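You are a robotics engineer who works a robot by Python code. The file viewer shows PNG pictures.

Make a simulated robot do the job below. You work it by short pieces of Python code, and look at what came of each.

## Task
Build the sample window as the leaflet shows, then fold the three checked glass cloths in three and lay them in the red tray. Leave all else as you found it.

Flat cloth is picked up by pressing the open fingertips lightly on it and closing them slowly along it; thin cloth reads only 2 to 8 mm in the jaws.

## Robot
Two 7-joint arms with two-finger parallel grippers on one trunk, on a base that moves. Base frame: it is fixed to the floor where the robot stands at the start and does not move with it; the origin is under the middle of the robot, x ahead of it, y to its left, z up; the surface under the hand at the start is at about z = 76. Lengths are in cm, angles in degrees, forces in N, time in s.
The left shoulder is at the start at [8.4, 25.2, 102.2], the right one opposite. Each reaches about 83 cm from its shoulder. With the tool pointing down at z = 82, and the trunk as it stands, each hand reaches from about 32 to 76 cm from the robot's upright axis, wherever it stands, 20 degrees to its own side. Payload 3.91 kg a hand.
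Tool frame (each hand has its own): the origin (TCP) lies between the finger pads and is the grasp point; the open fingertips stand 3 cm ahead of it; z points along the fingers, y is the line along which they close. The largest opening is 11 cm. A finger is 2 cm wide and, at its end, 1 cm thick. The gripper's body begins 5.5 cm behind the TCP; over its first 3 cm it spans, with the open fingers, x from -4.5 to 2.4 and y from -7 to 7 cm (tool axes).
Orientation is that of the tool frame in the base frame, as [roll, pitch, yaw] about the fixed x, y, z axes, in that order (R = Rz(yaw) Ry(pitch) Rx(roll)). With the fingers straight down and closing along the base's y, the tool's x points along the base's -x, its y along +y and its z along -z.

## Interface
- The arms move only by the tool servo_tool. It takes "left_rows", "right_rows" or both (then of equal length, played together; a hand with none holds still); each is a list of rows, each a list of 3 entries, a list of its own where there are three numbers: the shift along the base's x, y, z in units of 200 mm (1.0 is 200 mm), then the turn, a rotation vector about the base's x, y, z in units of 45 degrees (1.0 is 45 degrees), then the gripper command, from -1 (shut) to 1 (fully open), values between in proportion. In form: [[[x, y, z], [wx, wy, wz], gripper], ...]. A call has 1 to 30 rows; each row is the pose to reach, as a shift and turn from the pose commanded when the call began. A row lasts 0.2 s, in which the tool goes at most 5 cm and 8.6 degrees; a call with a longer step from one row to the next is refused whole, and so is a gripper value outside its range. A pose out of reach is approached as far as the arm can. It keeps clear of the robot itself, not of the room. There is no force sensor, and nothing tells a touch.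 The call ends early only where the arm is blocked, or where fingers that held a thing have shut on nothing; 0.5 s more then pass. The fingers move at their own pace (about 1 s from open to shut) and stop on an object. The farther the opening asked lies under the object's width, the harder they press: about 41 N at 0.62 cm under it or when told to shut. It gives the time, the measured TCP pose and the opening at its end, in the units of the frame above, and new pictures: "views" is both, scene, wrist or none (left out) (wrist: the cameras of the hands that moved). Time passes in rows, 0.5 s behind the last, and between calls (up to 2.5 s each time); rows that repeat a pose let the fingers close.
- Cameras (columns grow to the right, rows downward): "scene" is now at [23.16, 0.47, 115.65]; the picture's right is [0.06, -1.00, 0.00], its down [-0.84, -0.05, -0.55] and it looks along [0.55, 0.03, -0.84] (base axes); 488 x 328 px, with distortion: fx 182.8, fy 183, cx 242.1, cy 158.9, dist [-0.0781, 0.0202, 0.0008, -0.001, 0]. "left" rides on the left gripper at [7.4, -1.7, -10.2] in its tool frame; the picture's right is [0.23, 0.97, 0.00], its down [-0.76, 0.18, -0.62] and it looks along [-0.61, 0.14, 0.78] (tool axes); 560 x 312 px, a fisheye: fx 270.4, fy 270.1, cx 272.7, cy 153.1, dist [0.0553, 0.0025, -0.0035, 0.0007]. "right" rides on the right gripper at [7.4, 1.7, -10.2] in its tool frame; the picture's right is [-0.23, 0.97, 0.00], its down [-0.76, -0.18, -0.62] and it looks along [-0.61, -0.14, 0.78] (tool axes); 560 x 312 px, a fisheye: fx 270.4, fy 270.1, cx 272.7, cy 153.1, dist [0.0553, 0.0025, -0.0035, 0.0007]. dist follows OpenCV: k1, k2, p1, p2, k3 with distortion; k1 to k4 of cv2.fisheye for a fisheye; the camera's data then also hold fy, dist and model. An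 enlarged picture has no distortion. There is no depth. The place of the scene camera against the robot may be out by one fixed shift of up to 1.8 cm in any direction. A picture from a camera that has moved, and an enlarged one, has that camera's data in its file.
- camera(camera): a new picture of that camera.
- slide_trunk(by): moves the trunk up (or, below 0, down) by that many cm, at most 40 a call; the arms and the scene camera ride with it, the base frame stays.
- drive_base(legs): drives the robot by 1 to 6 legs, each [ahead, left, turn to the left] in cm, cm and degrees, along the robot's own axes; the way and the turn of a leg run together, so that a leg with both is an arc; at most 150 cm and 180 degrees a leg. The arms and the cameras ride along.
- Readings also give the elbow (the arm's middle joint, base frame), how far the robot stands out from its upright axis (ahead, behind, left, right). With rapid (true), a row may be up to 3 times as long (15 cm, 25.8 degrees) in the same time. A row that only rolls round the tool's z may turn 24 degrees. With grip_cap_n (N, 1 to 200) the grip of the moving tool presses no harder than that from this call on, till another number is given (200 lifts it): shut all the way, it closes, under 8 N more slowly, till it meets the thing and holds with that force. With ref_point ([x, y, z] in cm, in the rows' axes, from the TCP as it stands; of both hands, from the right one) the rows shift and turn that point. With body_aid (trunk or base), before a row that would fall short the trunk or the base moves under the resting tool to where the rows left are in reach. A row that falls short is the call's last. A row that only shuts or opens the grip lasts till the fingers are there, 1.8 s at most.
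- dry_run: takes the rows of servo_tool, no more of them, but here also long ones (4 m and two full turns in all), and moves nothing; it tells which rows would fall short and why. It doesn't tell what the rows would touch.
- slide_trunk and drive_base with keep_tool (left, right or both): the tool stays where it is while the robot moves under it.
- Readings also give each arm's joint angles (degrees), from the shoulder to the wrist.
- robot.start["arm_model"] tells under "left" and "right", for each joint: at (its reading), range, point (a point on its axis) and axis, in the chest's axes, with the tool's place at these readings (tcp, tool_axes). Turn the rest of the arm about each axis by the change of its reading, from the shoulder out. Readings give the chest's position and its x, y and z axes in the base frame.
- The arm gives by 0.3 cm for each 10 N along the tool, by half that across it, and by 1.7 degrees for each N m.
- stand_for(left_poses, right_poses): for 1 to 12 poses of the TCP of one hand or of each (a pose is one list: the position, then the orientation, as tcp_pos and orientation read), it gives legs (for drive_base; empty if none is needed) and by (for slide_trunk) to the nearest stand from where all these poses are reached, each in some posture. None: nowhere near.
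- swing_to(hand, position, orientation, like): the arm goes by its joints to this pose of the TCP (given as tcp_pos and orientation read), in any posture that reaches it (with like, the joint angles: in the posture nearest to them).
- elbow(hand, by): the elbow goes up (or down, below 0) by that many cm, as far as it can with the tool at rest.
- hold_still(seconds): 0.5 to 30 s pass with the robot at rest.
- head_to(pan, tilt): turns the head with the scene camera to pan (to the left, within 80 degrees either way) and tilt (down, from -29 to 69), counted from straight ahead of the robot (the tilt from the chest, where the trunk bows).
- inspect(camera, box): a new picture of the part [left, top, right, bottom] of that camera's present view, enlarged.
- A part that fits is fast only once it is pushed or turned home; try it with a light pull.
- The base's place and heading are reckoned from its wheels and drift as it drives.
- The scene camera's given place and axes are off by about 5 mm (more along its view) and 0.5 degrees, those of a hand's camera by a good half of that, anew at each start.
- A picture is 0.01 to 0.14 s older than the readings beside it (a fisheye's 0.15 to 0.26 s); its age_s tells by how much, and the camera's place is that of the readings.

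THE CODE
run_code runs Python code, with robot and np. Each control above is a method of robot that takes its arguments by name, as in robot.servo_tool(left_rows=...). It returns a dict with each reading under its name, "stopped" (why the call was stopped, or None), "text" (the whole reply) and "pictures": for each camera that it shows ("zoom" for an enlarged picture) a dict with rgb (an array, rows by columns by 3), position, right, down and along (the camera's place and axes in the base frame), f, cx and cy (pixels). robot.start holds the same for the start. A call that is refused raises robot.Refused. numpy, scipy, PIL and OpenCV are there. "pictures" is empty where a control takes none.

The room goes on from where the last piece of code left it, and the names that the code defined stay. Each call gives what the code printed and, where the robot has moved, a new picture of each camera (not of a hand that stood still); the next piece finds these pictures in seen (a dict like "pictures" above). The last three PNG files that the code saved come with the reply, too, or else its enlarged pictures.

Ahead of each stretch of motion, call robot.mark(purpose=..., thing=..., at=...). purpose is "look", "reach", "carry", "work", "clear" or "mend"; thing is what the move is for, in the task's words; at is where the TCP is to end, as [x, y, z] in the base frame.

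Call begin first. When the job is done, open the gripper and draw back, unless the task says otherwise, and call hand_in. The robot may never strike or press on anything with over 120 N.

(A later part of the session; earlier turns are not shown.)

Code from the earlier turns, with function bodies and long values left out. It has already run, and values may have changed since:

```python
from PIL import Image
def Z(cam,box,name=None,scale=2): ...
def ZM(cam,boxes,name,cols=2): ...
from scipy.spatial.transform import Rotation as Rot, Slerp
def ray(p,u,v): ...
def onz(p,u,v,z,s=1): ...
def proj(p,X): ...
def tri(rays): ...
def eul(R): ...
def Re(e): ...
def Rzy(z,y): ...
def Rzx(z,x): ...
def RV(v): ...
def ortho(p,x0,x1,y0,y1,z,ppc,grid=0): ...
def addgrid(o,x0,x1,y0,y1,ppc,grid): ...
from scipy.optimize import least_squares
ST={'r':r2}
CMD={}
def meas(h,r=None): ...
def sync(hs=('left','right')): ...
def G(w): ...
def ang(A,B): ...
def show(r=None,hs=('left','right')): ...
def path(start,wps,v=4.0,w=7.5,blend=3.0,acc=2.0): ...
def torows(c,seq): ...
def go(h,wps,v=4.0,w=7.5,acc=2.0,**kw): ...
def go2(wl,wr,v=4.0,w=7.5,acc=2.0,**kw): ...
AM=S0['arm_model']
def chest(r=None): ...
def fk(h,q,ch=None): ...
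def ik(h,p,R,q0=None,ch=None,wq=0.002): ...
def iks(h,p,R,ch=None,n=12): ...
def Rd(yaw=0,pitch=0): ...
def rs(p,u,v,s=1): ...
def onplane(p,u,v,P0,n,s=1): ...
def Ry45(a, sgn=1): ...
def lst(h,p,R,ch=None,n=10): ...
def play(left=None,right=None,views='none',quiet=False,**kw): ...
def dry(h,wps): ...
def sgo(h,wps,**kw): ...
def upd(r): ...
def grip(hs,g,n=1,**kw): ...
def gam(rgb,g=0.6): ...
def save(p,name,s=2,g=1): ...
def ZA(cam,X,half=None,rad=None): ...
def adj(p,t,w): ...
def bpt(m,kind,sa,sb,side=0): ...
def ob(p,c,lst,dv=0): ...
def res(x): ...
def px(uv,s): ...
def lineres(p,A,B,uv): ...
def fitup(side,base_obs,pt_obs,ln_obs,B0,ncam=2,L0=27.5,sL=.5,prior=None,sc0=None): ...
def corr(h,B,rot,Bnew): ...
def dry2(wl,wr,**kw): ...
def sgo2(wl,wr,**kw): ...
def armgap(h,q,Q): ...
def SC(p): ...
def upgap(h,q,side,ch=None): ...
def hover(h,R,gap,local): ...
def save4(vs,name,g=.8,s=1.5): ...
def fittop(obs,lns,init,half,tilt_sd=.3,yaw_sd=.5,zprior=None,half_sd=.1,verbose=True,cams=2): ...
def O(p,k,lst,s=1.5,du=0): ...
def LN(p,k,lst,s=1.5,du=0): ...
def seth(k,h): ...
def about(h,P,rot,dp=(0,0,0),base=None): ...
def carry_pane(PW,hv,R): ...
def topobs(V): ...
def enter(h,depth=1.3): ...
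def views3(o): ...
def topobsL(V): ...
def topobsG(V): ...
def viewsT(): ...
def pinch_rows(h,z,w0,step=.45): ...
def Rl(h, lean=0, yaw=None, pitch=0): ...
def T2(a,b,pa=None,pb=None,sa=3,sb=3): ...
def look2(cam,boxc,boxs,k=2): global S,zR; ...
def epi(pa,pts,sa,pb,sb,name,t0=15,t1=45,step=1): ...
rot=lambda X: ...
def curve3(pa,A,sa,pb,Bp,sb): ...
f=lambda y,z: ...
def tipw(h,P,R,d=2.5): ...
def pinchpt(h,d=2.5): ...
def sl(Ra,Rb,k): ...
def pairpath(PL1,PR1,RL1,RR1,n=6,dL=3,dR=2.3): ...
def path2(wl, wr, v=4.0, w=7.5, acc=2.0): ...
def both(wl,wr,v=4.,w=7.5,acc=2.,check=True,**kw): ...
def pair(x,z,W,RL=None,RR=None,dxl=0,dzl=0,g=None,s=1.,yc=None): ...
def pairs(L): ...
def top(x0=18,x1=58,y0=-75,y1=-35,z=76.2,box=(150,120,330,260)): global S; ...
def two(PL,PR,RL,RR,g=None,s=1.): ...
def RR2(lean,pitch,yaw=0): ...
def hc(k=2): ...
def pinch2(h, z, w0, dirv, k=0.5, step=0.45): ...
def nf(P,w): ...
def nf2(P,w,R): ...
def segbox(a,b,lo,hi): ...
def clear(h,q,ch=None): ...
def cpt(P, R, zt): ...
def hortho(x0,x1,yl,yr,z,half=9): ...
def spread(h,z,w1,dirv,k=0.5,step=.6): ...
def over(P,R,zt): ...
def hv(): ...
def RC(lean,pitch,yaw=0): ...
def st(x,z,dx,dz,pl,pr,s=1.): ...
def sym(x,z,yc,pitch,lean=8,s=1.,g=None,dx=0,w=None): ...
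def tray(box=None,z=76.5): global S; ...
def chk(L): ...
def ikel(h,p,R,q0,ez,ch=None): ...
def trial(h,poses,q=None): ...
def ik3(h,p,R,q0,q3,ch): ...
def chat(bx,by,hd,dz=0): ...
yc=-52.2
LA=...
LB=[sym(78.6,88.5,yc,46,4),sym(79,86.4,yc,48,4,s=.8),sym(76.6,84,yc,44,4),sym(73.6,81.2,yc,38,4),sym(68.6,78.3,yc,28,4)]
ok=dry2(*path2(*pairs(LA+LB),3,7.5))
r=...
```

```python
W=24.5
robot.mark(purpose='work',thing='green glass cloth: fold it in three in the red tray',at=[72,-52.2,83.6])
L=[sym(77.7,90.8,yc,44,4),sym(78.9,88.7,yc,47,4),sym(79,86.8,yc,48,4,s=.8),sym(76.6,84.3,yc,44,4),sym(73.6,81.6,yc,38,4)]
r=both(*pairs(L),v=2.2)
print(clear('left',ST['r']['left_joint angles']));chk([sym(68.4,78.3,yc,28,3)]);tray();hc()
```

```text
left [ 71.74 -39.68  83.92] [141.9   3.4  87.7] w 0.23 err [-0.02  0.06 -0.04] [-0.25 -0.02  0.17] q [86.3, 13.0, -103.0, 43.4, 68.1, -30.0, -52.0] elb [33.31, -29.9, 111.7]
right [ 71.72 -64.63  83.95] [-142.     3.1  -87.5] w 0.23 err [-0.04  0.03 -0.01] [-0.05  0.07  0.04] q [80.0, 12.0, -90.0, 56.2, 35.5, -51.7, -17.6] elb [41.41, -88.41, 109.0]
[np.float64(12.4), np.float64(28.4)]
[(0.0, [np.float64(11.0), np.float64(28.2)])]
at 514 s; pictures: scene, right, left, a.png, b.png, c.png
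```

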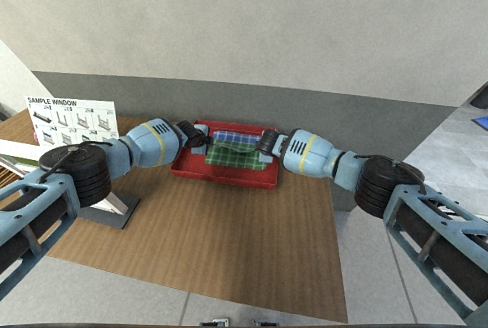

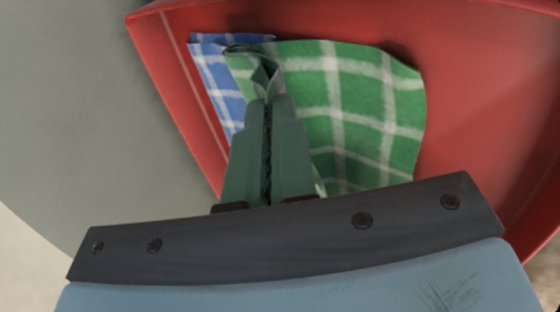

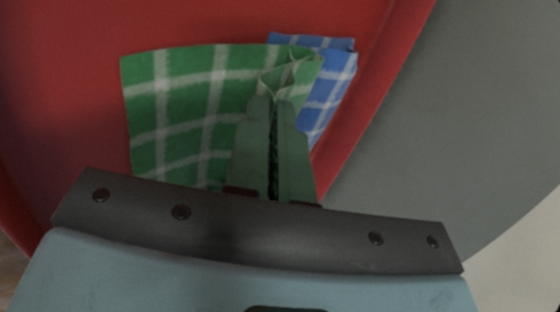

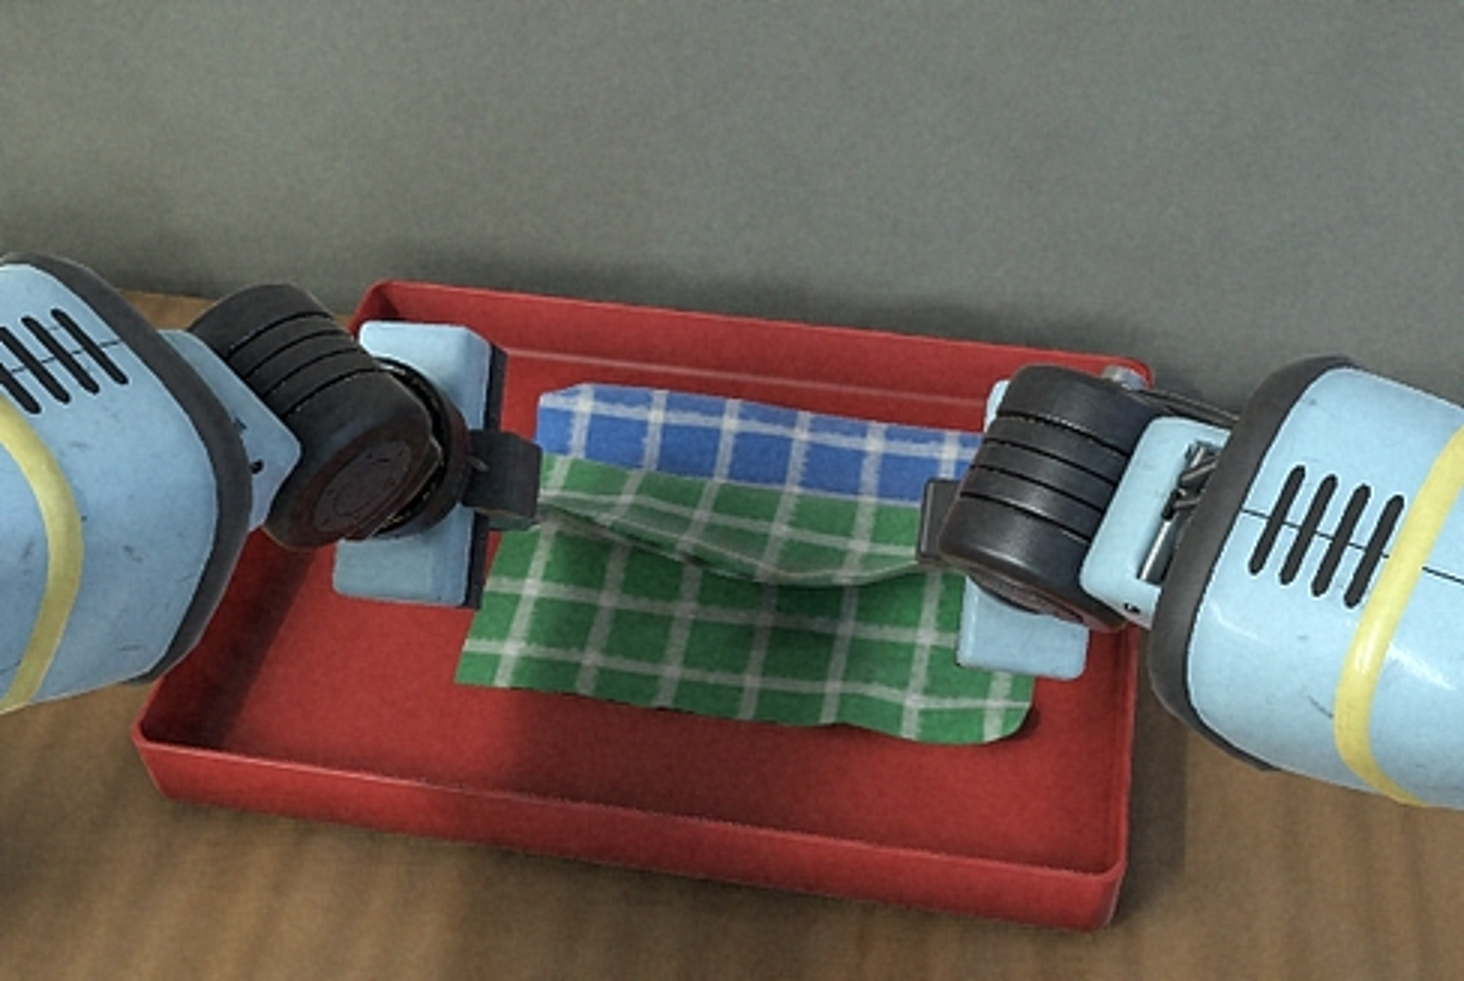

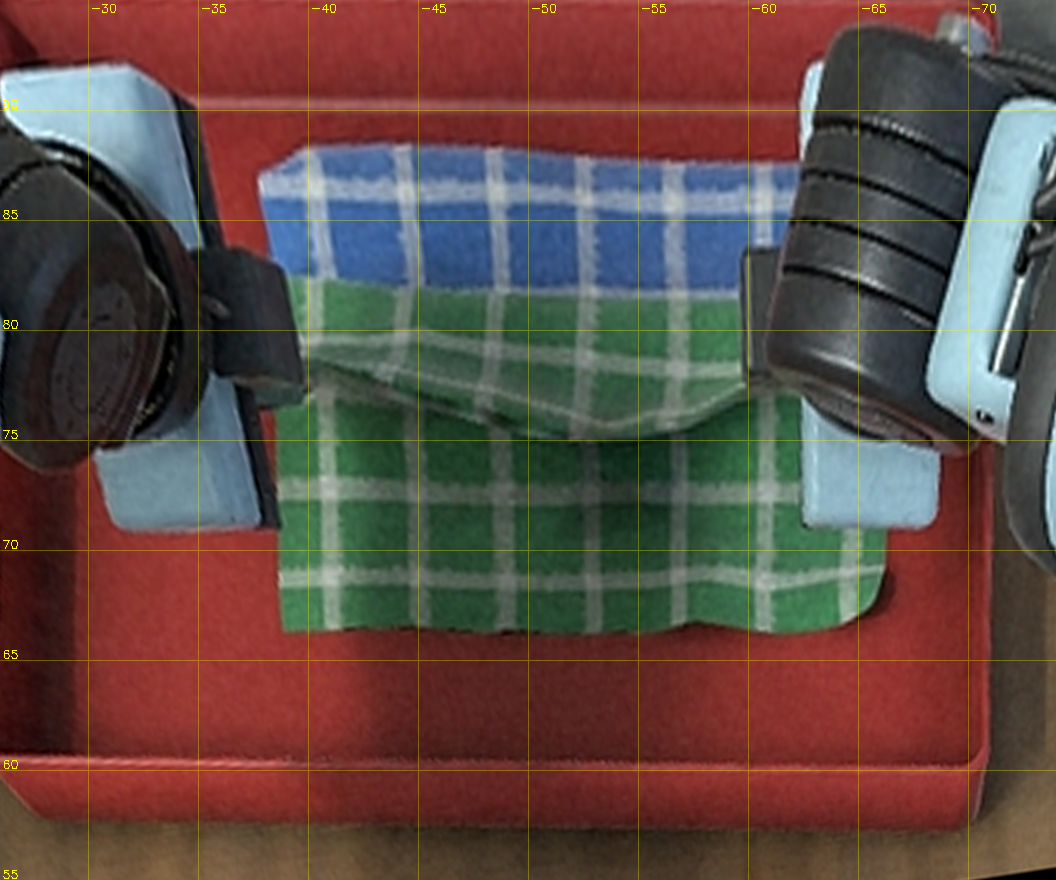

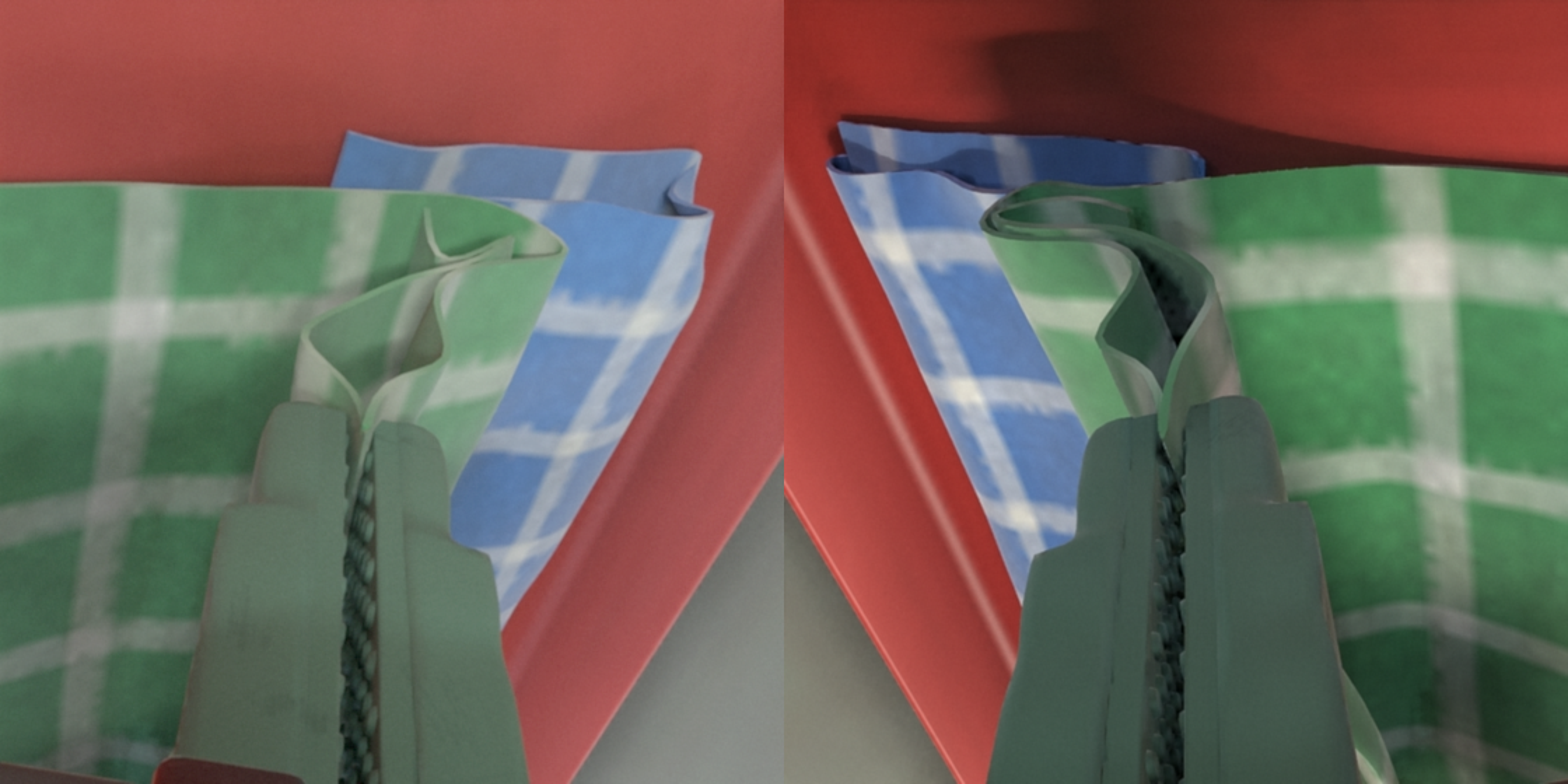

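```python
L=[sym(70,79.8,yc,31,3),sym(67.5,78.3,yc,25,3,s=.8)]
chk(L)
r=both(*pairs(L),v=2.)
print(clear('left',ST['r']['left_joint angles']));tray();hc()
```

```text
[(0.0, [np.float64(11.3), np.float64(28.2)]), (0.0, [np.float64(11.0), np.float64(28.1)])]
left [ 66.2  -39.76  81.02] [154.9   2.6  88.7] w 0.23 err [-0.03  0.03  0.  ] [ 0.12 -0.07 -0.03] q [86.0, 16.6, -103.3, 51.8, 72.6, -41.7, -52.8] elb [32.62, -27.89, 111.69]
right [ 66.23 -64.61  81.04] [-154.7    2.7  -88.7] w 0.23 err [-0.   -0.    0.02] [-0.01 -0.27  0.02] q [78.7, 13.5, -90.1, 61.4, 46.5, -58.9, -21.1] elb [41.11, -89.29, 108.31]
[np.float64(10.9), np.float64(28.0)]
at 516 s; pictures: scene, right, left, a.png, b.png, c.png
```

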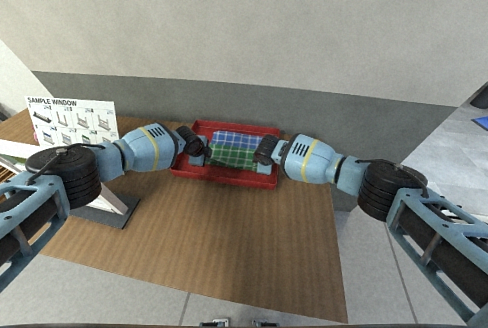

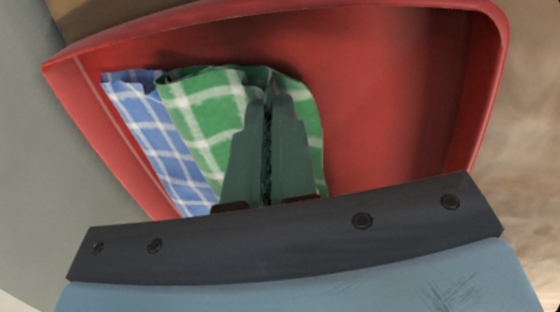

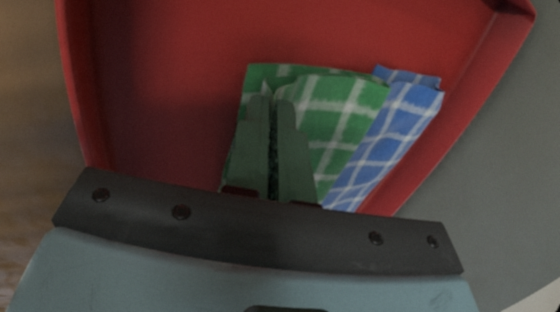

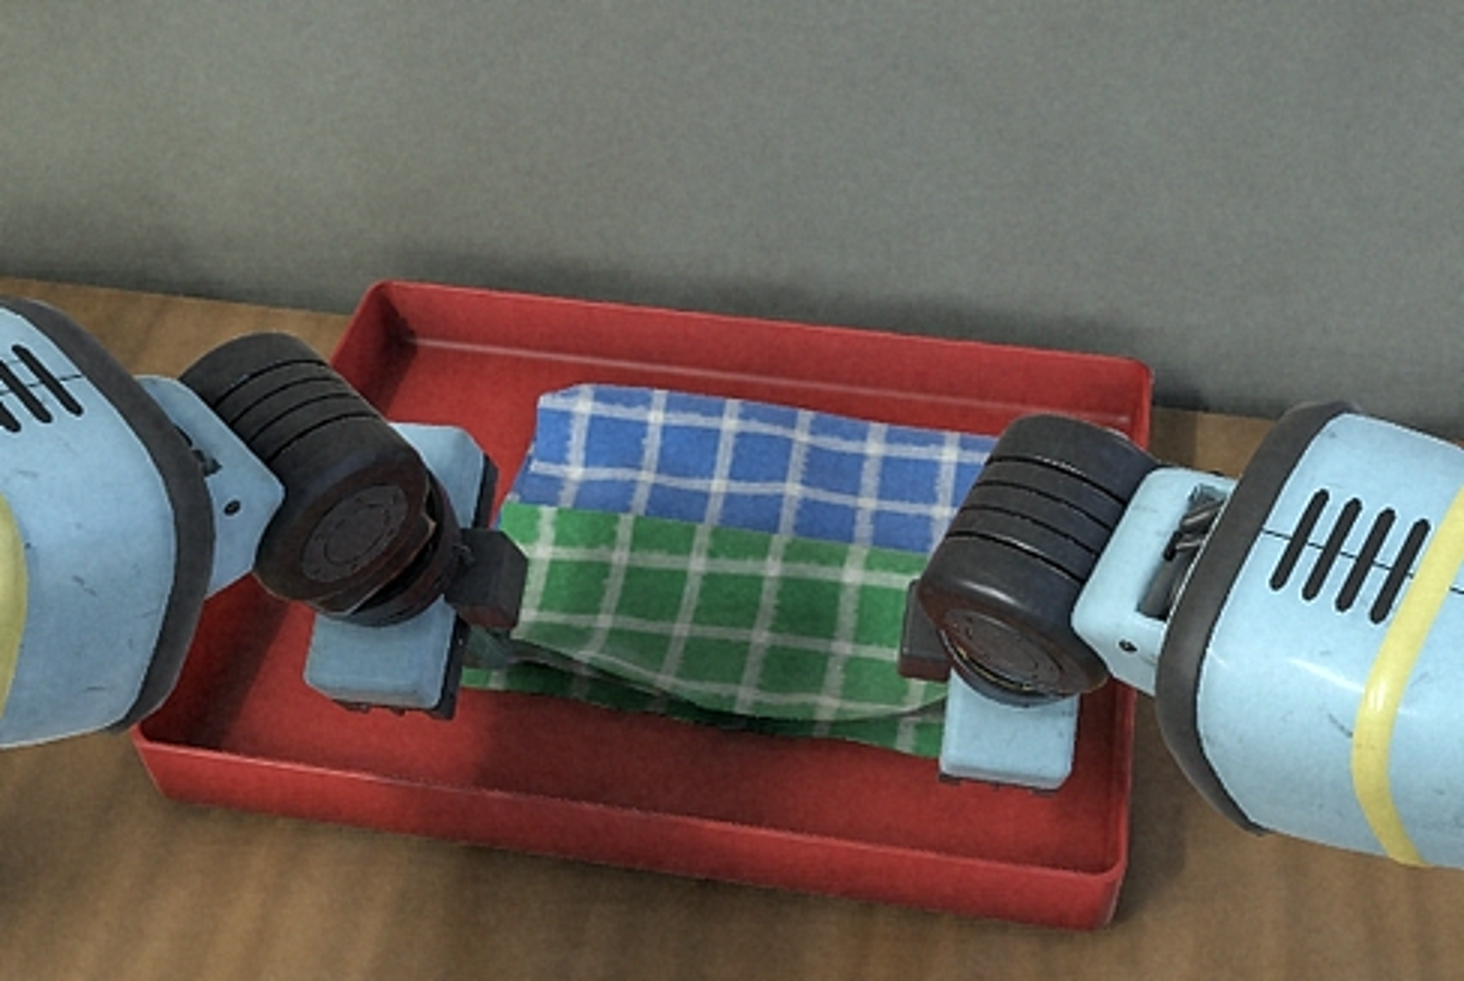

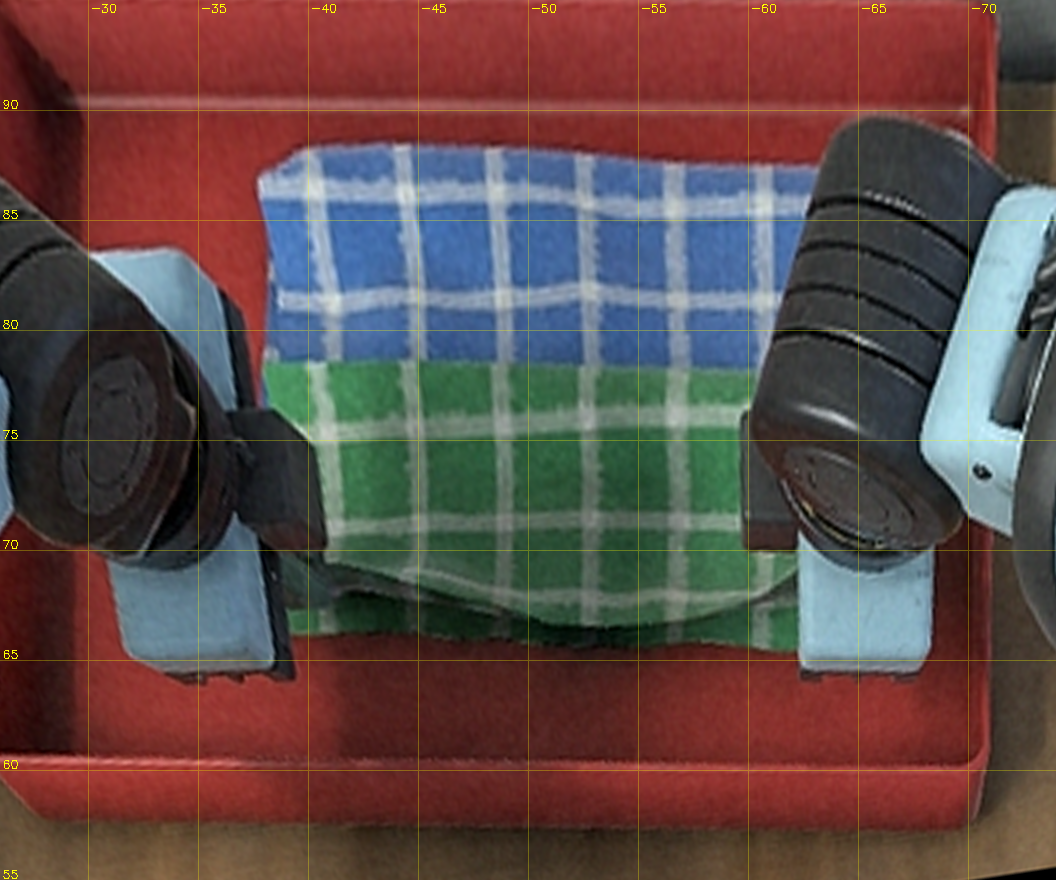

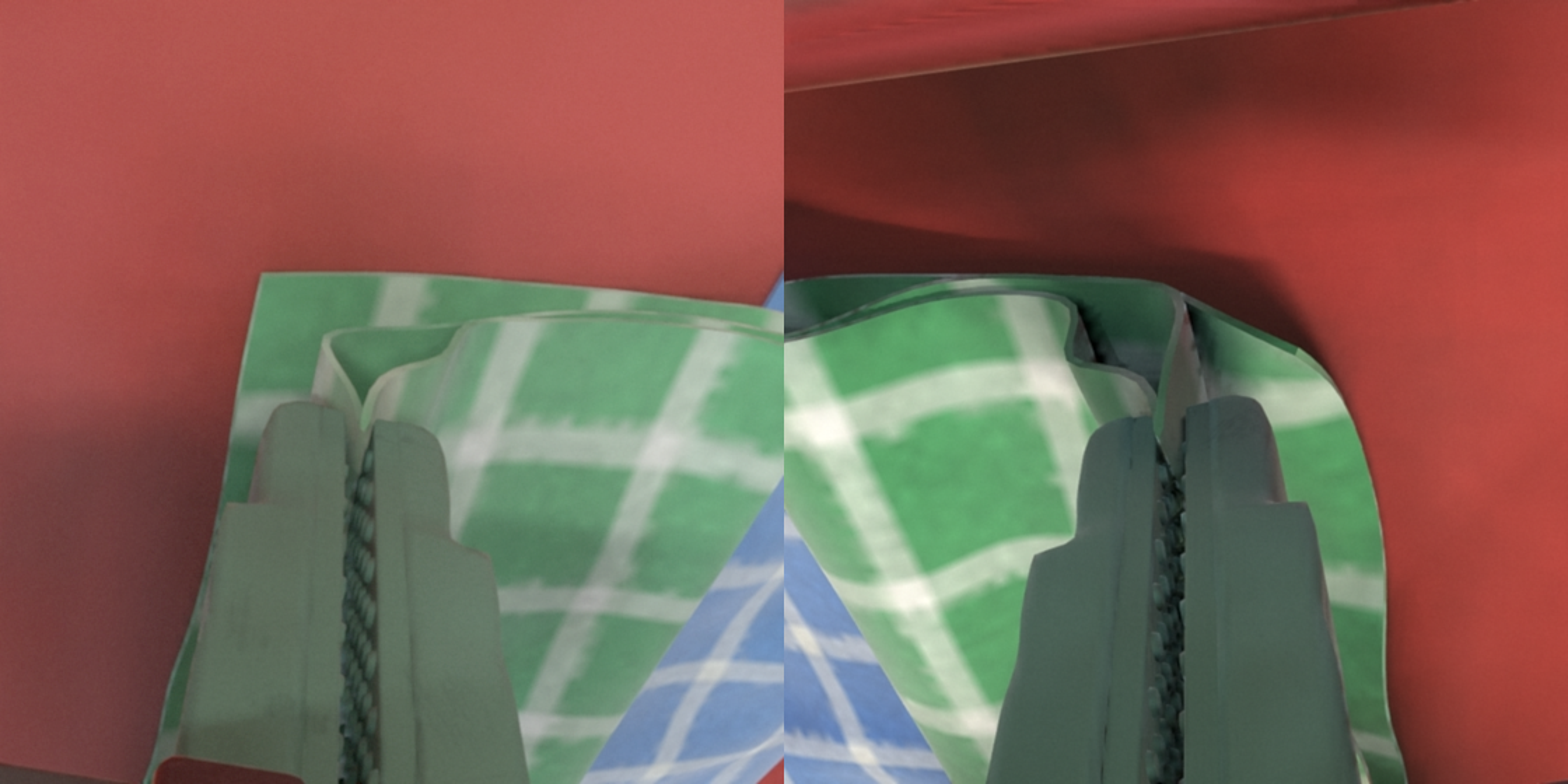

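```python
robot.mark(purpose='clear',thing='green glass cloth',at=[58,-52.2,103])
L=[sym(67.2,78.5,yc,25,3,g=G(2.0),s=.06),sym(64.4,79.1,yc,24,3,g=G(2.2),s=.6),sym(63.5,84,yc,24,4),sym(60,100,yc,22,8,w=29)]
c=chk(L)
r=both(*pairs(L),v=3.5)
print(clear('left',ST['r']['left_joint angles']));tray();hv()
```

```text
[(0.0, [np.float64(10.6), np.float64(28.0)]), (0.0, [np.float64(9.0), np.float64(27.4)]), (0.0, [np.float64(9.0), np.float64(27.0)]), (0.0, [np.float64(15.2), np.float64(29.8)])]
left [ 58.89 -37.24 102.73] [157.8   7.3  87. ] w 2.17 err [ 0.    0.04 -0.02] [ 0.11 -0.01  0.01] q [107.8, 39.9, -99.1, 91.7, 82.3, -61.5, -45.8] elb [27.38, -16.19, 123.91]
right [ 58.89 -67.08 102.82] [-157.7    7.4  -87.1] w 2.13 err [0.   0.04 0.07] [-0.01 -0.1  -0.13] q [93.4, 31.1, -79.8, 101.4, 61.5, -83.3, -13.5] elb [42.4, -99.0, 117.49]
[np.float64(15.6), np.float64(29.8)]
at 519 s; pictures: scene, right, left, a.png, b.png, c.png
```

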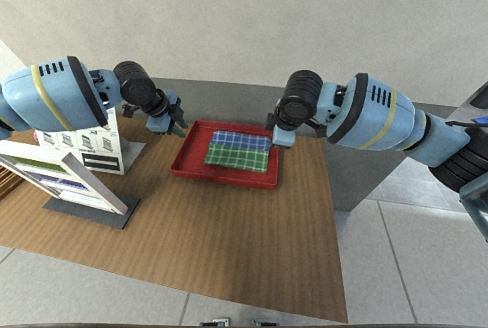

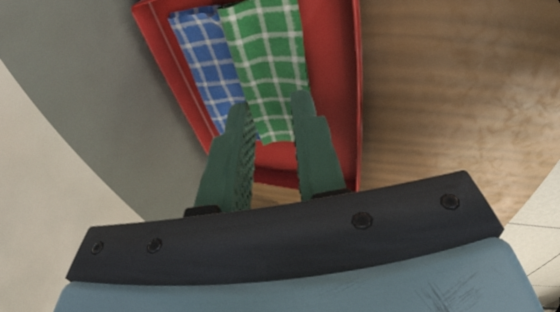

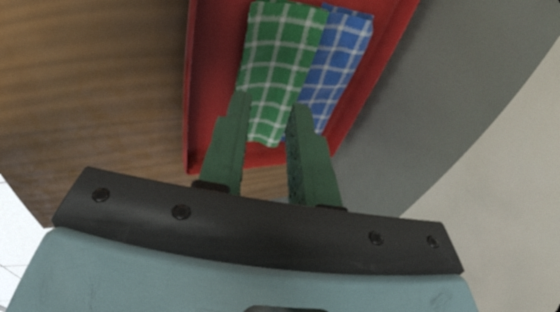

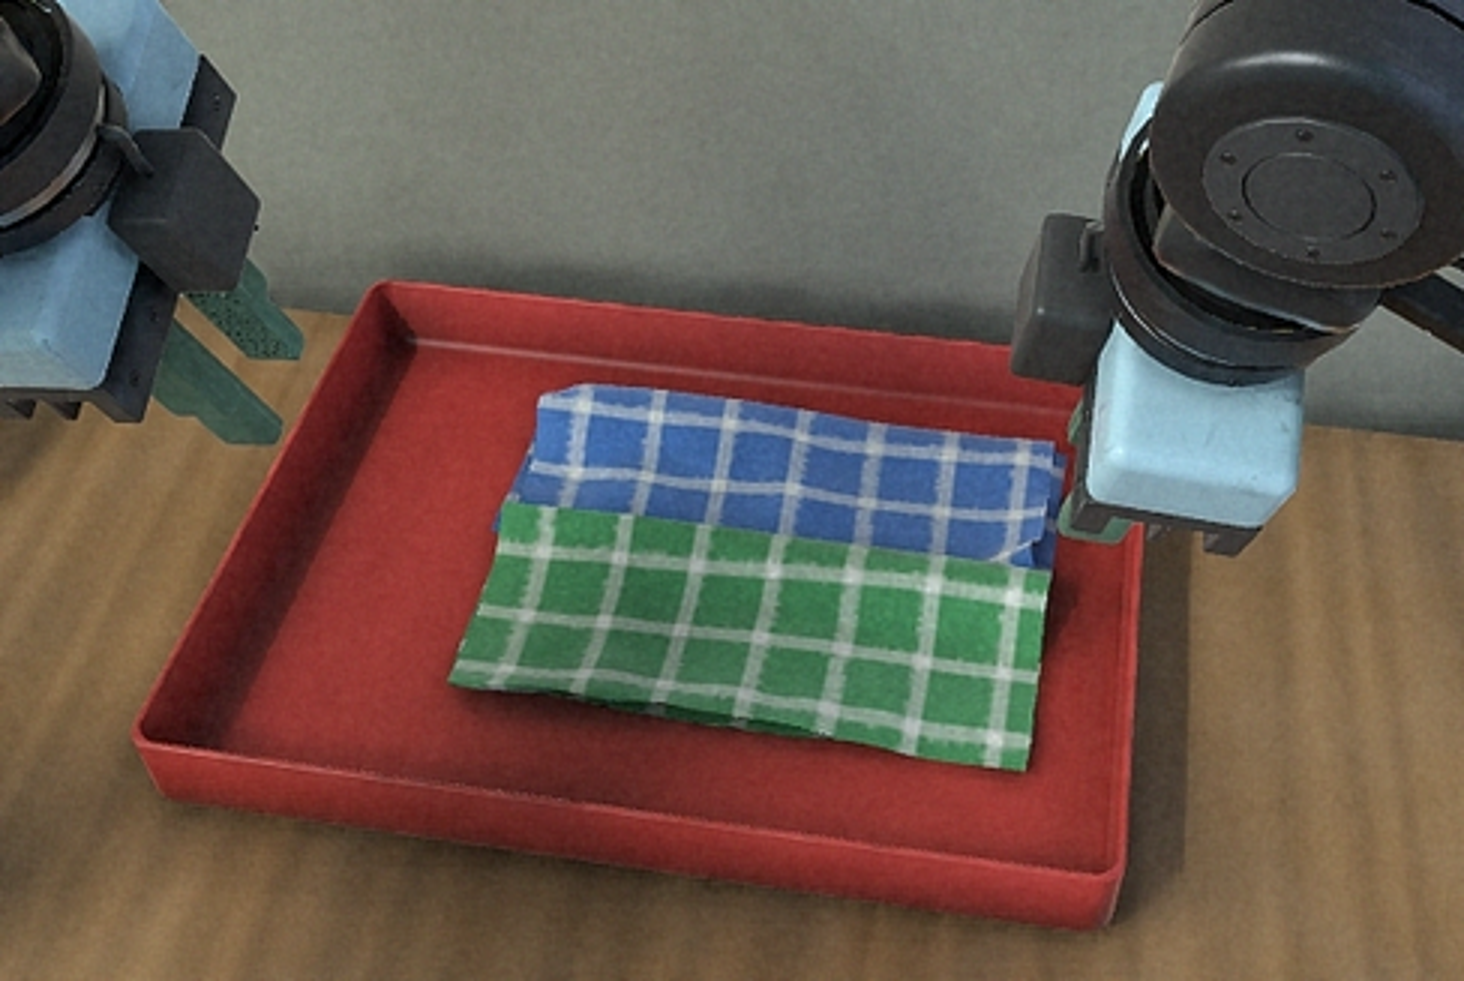

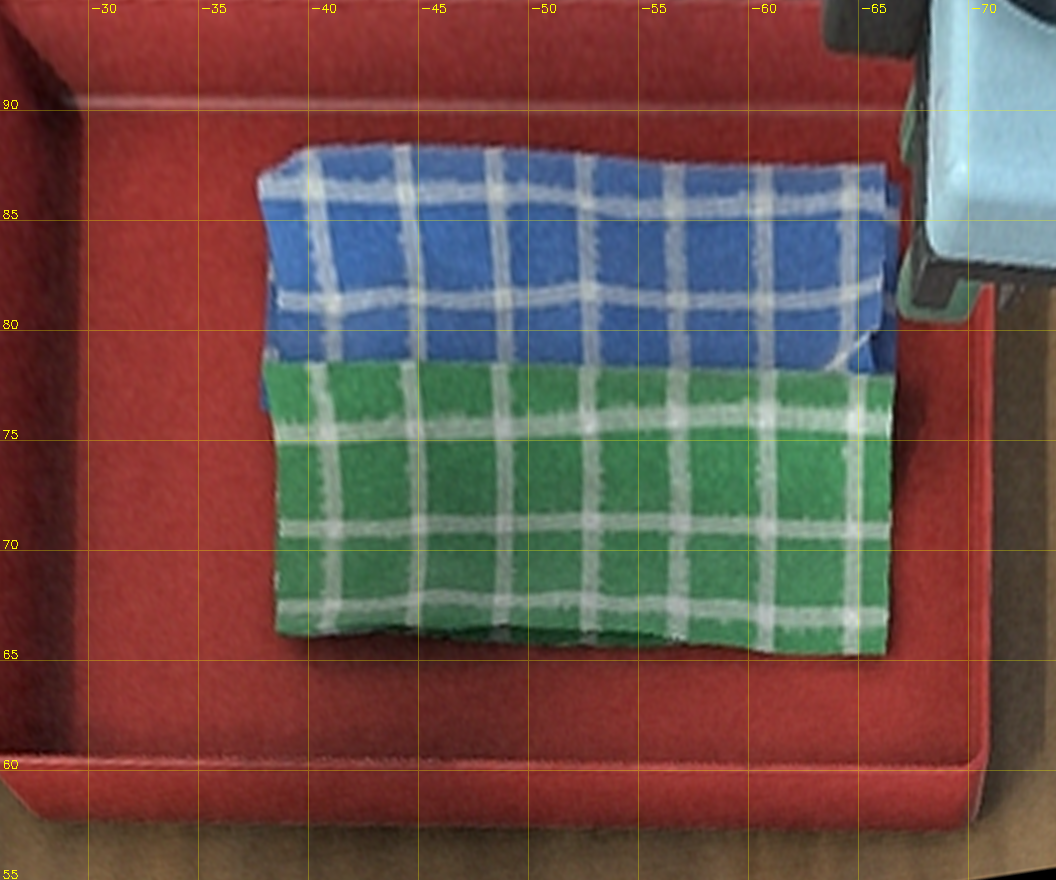

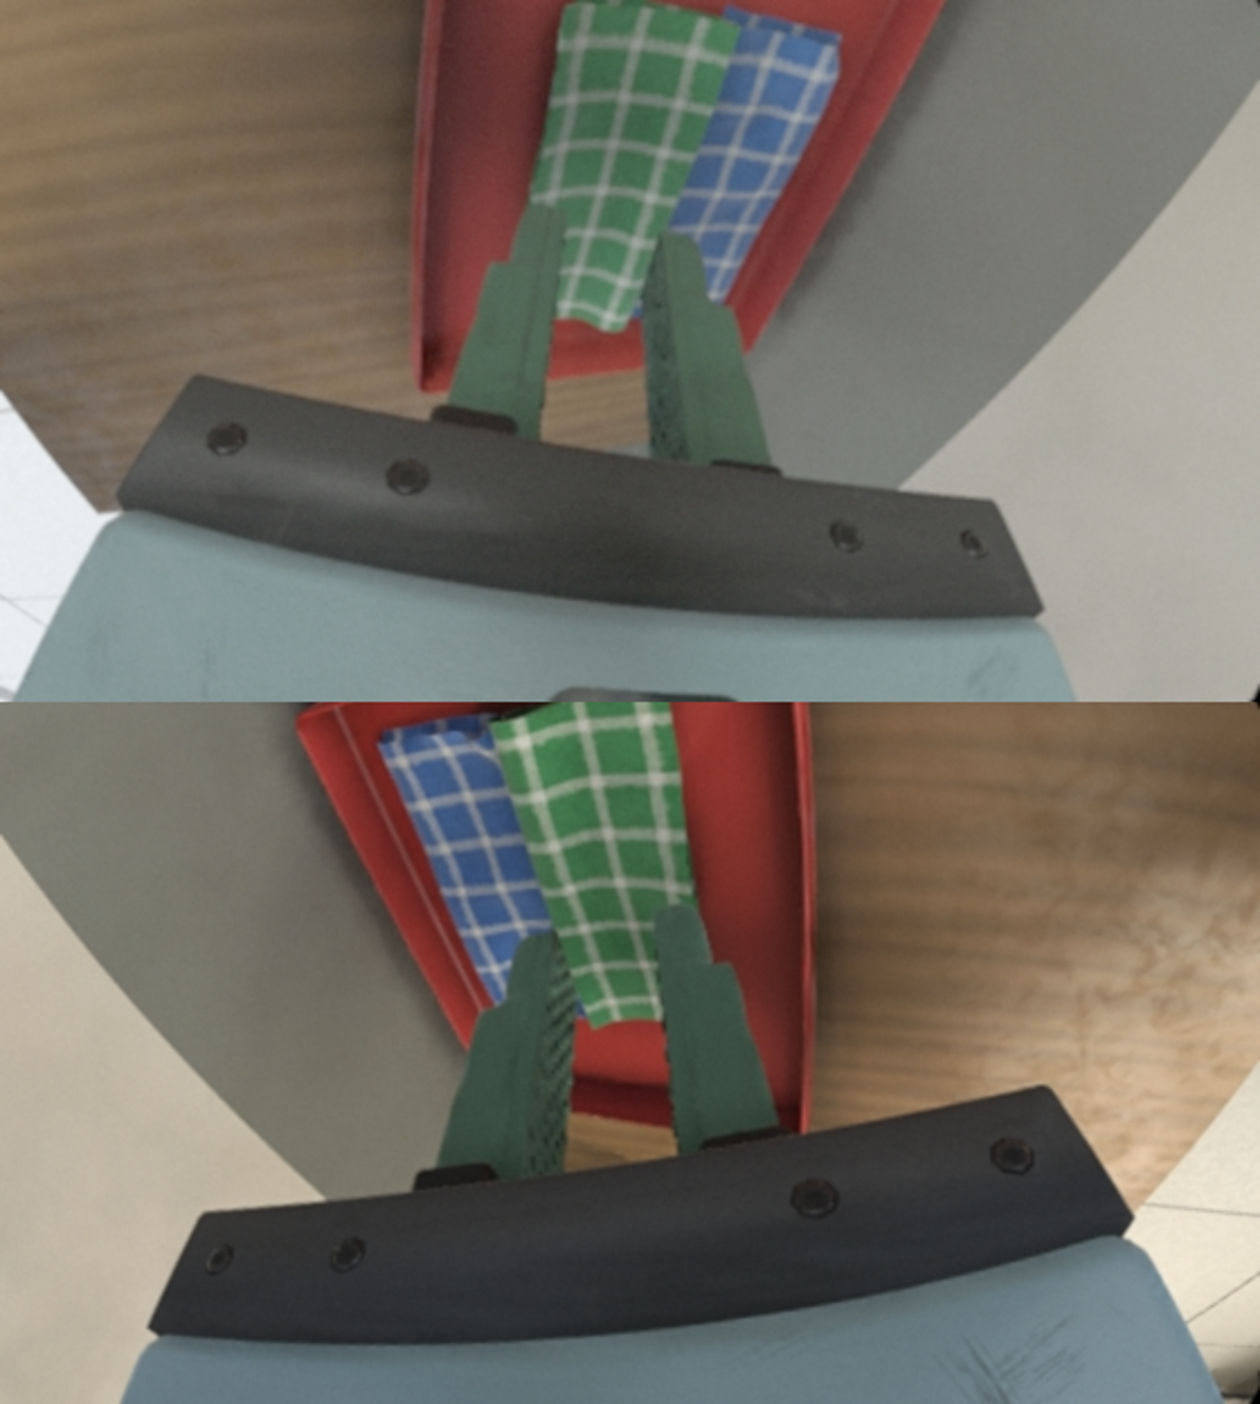

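```python
S=SC(ZA('scene',[40,-8,95],half=55));save(S,'c.png',3)
robot.mark(purpose='reach',thing='pink glass cloth',at=[53,65,118])
RL_,RR_=RR2(25,10,8.7)
r=both([((45.9,-37.9,118),RL_,G(4.6))],[((49,-78,118),RR_,G(4.6))],v=4.5)
print(clear('left',ST['r']['left_joint angles']))
r=robot.drive_base(legs=[[-13,17,-8.7],[0,84,0],[19,11,0]]);upd(r);print(r['stopped'],r['robot x, y, heading'],r['stands out']);sync();show()
print(clear('right',ST['r']['right_joint angles']))
S=SC(ZA('scene',[73,48,78],half=27));save(S,'a.png',3)
Image.fromarray(gam(ortho(S,60,88,33,63,76.3,38,2),.8)).save('b.png')
```

```text
left [ 45.83 -37.88 117.99] [169.   24.6  93.9] w 4.64 err [-0.07  0.02 -0.01] [-0.01  0.01 -0.17] q [119.4, 56.5, -86.8, 111.0, 109.6, -75.3, -36.7] elb [19.2, -10.41, 128.28]
right [ 48.98 -78.04 117.98] [-168.6   24.7  -76.6] w 4.64 err [-0.02 -0.04 -0.02] [ 0.18 -0.32 -0.09] q [98.8, 56.7, -60.0, 118.0, 102.2, -86.7, -29.2] elb [35.29, -112.01, 122.2]
[np.float64(22.1), np.float64(35.3)]
None [9.32, 46.02, -0.1] [50.0, 28.0, 58.0, 59.0]
left [ 54.52  65.73 117.89] [169.1  24.6  85. ] w 4.64 err [0. 0. 0.] [0. 0. 0.] q [119.4, 56.4, -86.9, 110.9, 109.6, -75.3, -36.7] elb [32.41, 96.99, 128.31]
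right [ 51.36  25.63 118.01] [-169.    24.5  -85.7] w 4.64 err [0. 0. 0.] [0. 0. 0.] q [99.0, 56.5, -60.0, 117.8, 102.3, -87.0, -29.0] elb [32.6, -5.81, 122.19]
[np.float64(15.5), np.float64(15.0)]
at 532 s; pictures: scene, right, left, c.png, a.png, b.png
```

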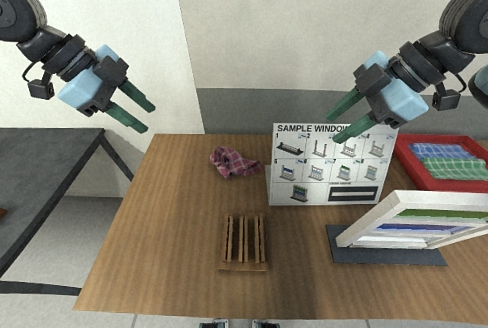

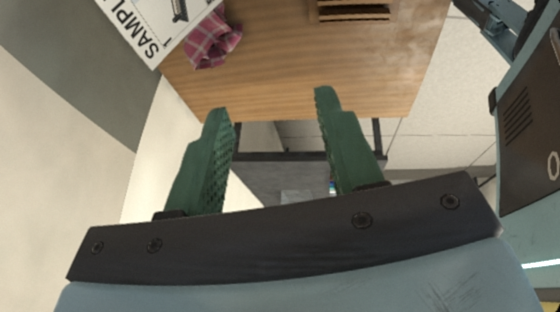

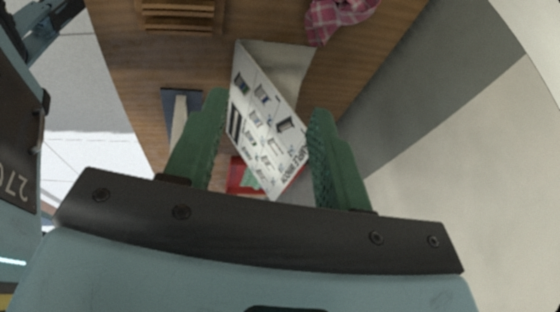

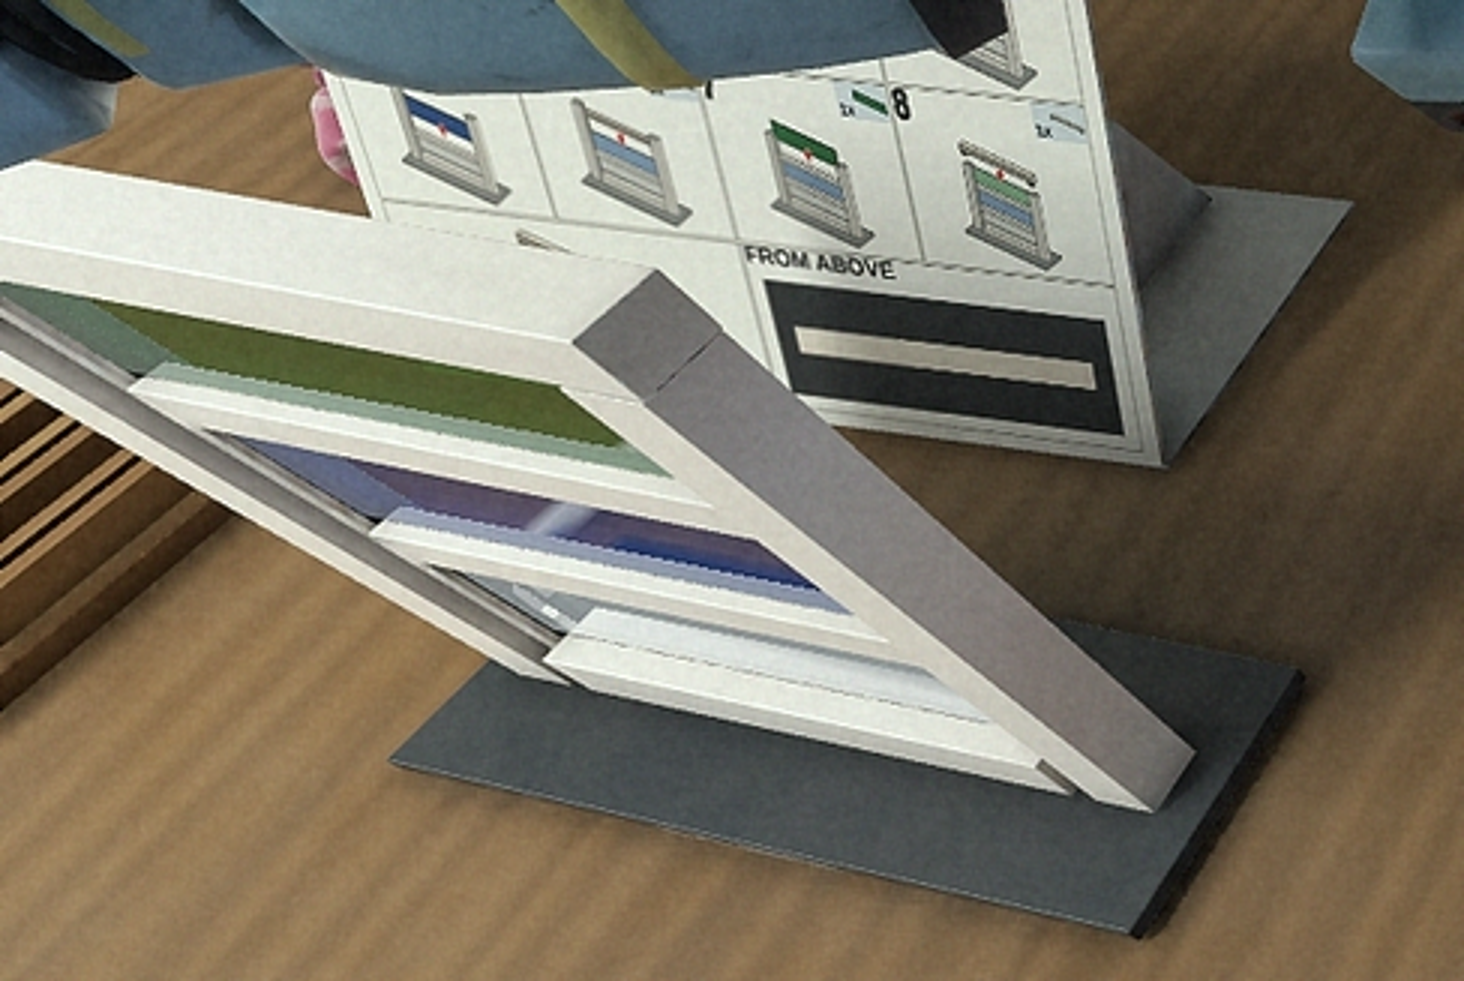

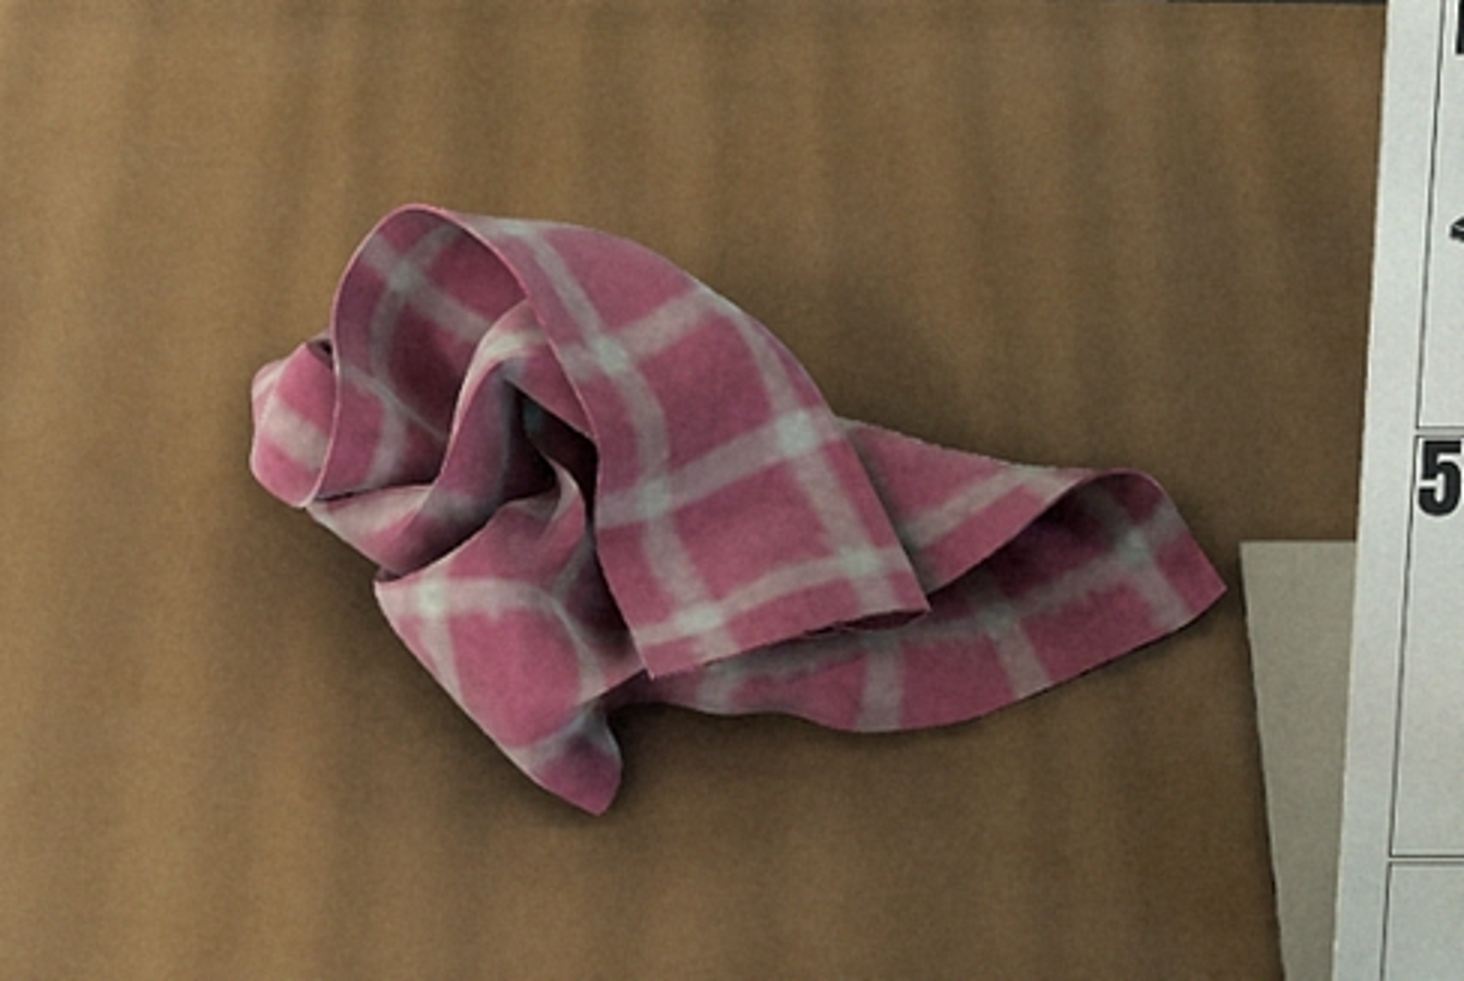

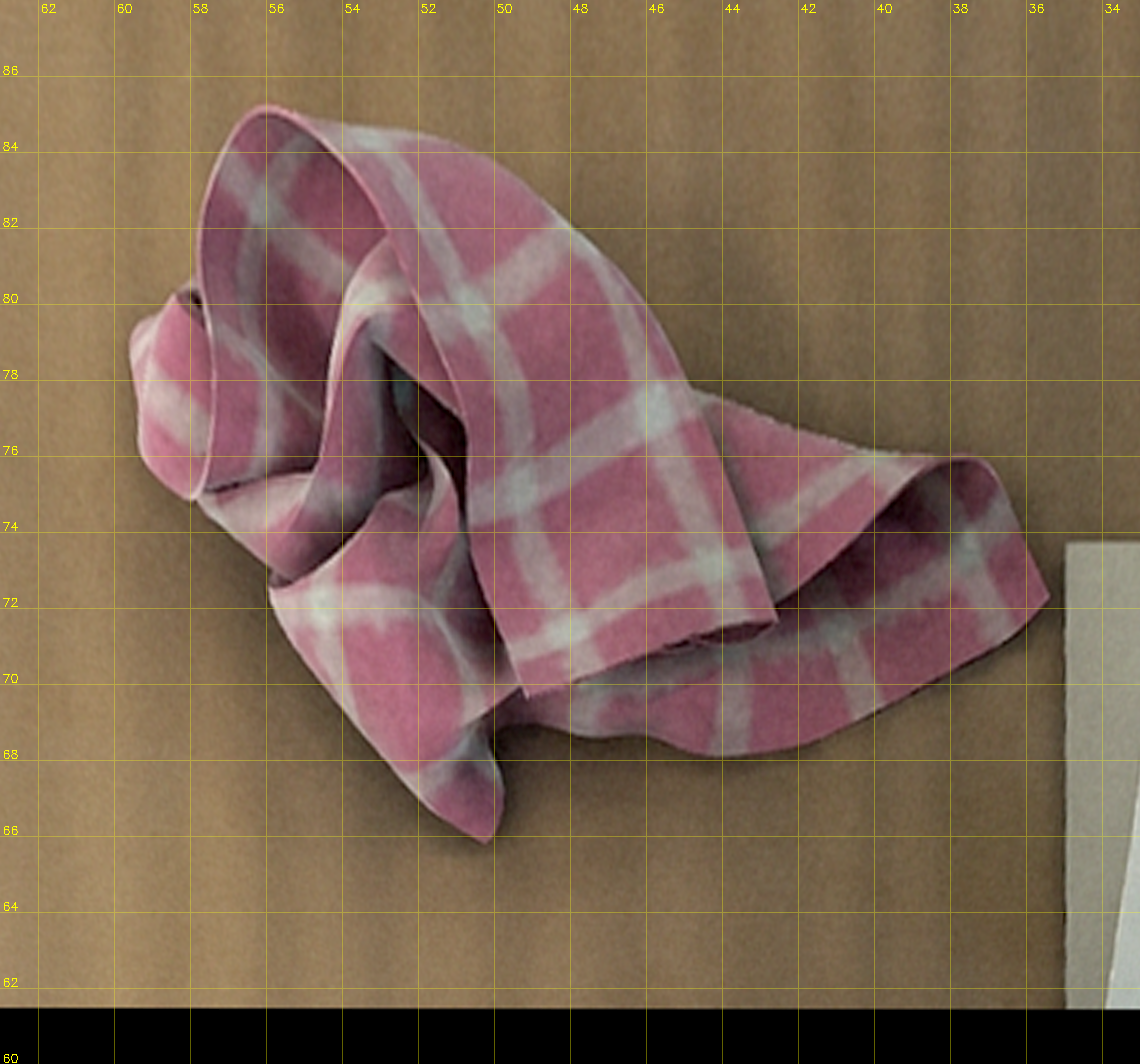

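```python
zL=robot.inspect(camera='left',box=[295,0,385,70])['pictures']['zoom'];zR=robot.inspect(camera='right',box=[170,0,260,80])['pictures']['zoom']
Image.fromarray(gam(zL['rgb'],.7)).resize((zL['rgb'].shape[1]*2,zL['rgb'].shape[0]*2),Image.BICUBIC).save('b.png')
epi(S,[(651,678),(928,607),(1225,590),(598,814)],3,zR,2,'c.png',t0=66,t1=80)
print(S['position'],zR['position'],zL['position'])
```

```text
[ 24.06  44.81 139.13] [ 48.53  14.65 123.82] [ 51.88  76.78 123.7 ]
at 532 s; pictures: b.png, c.png
```

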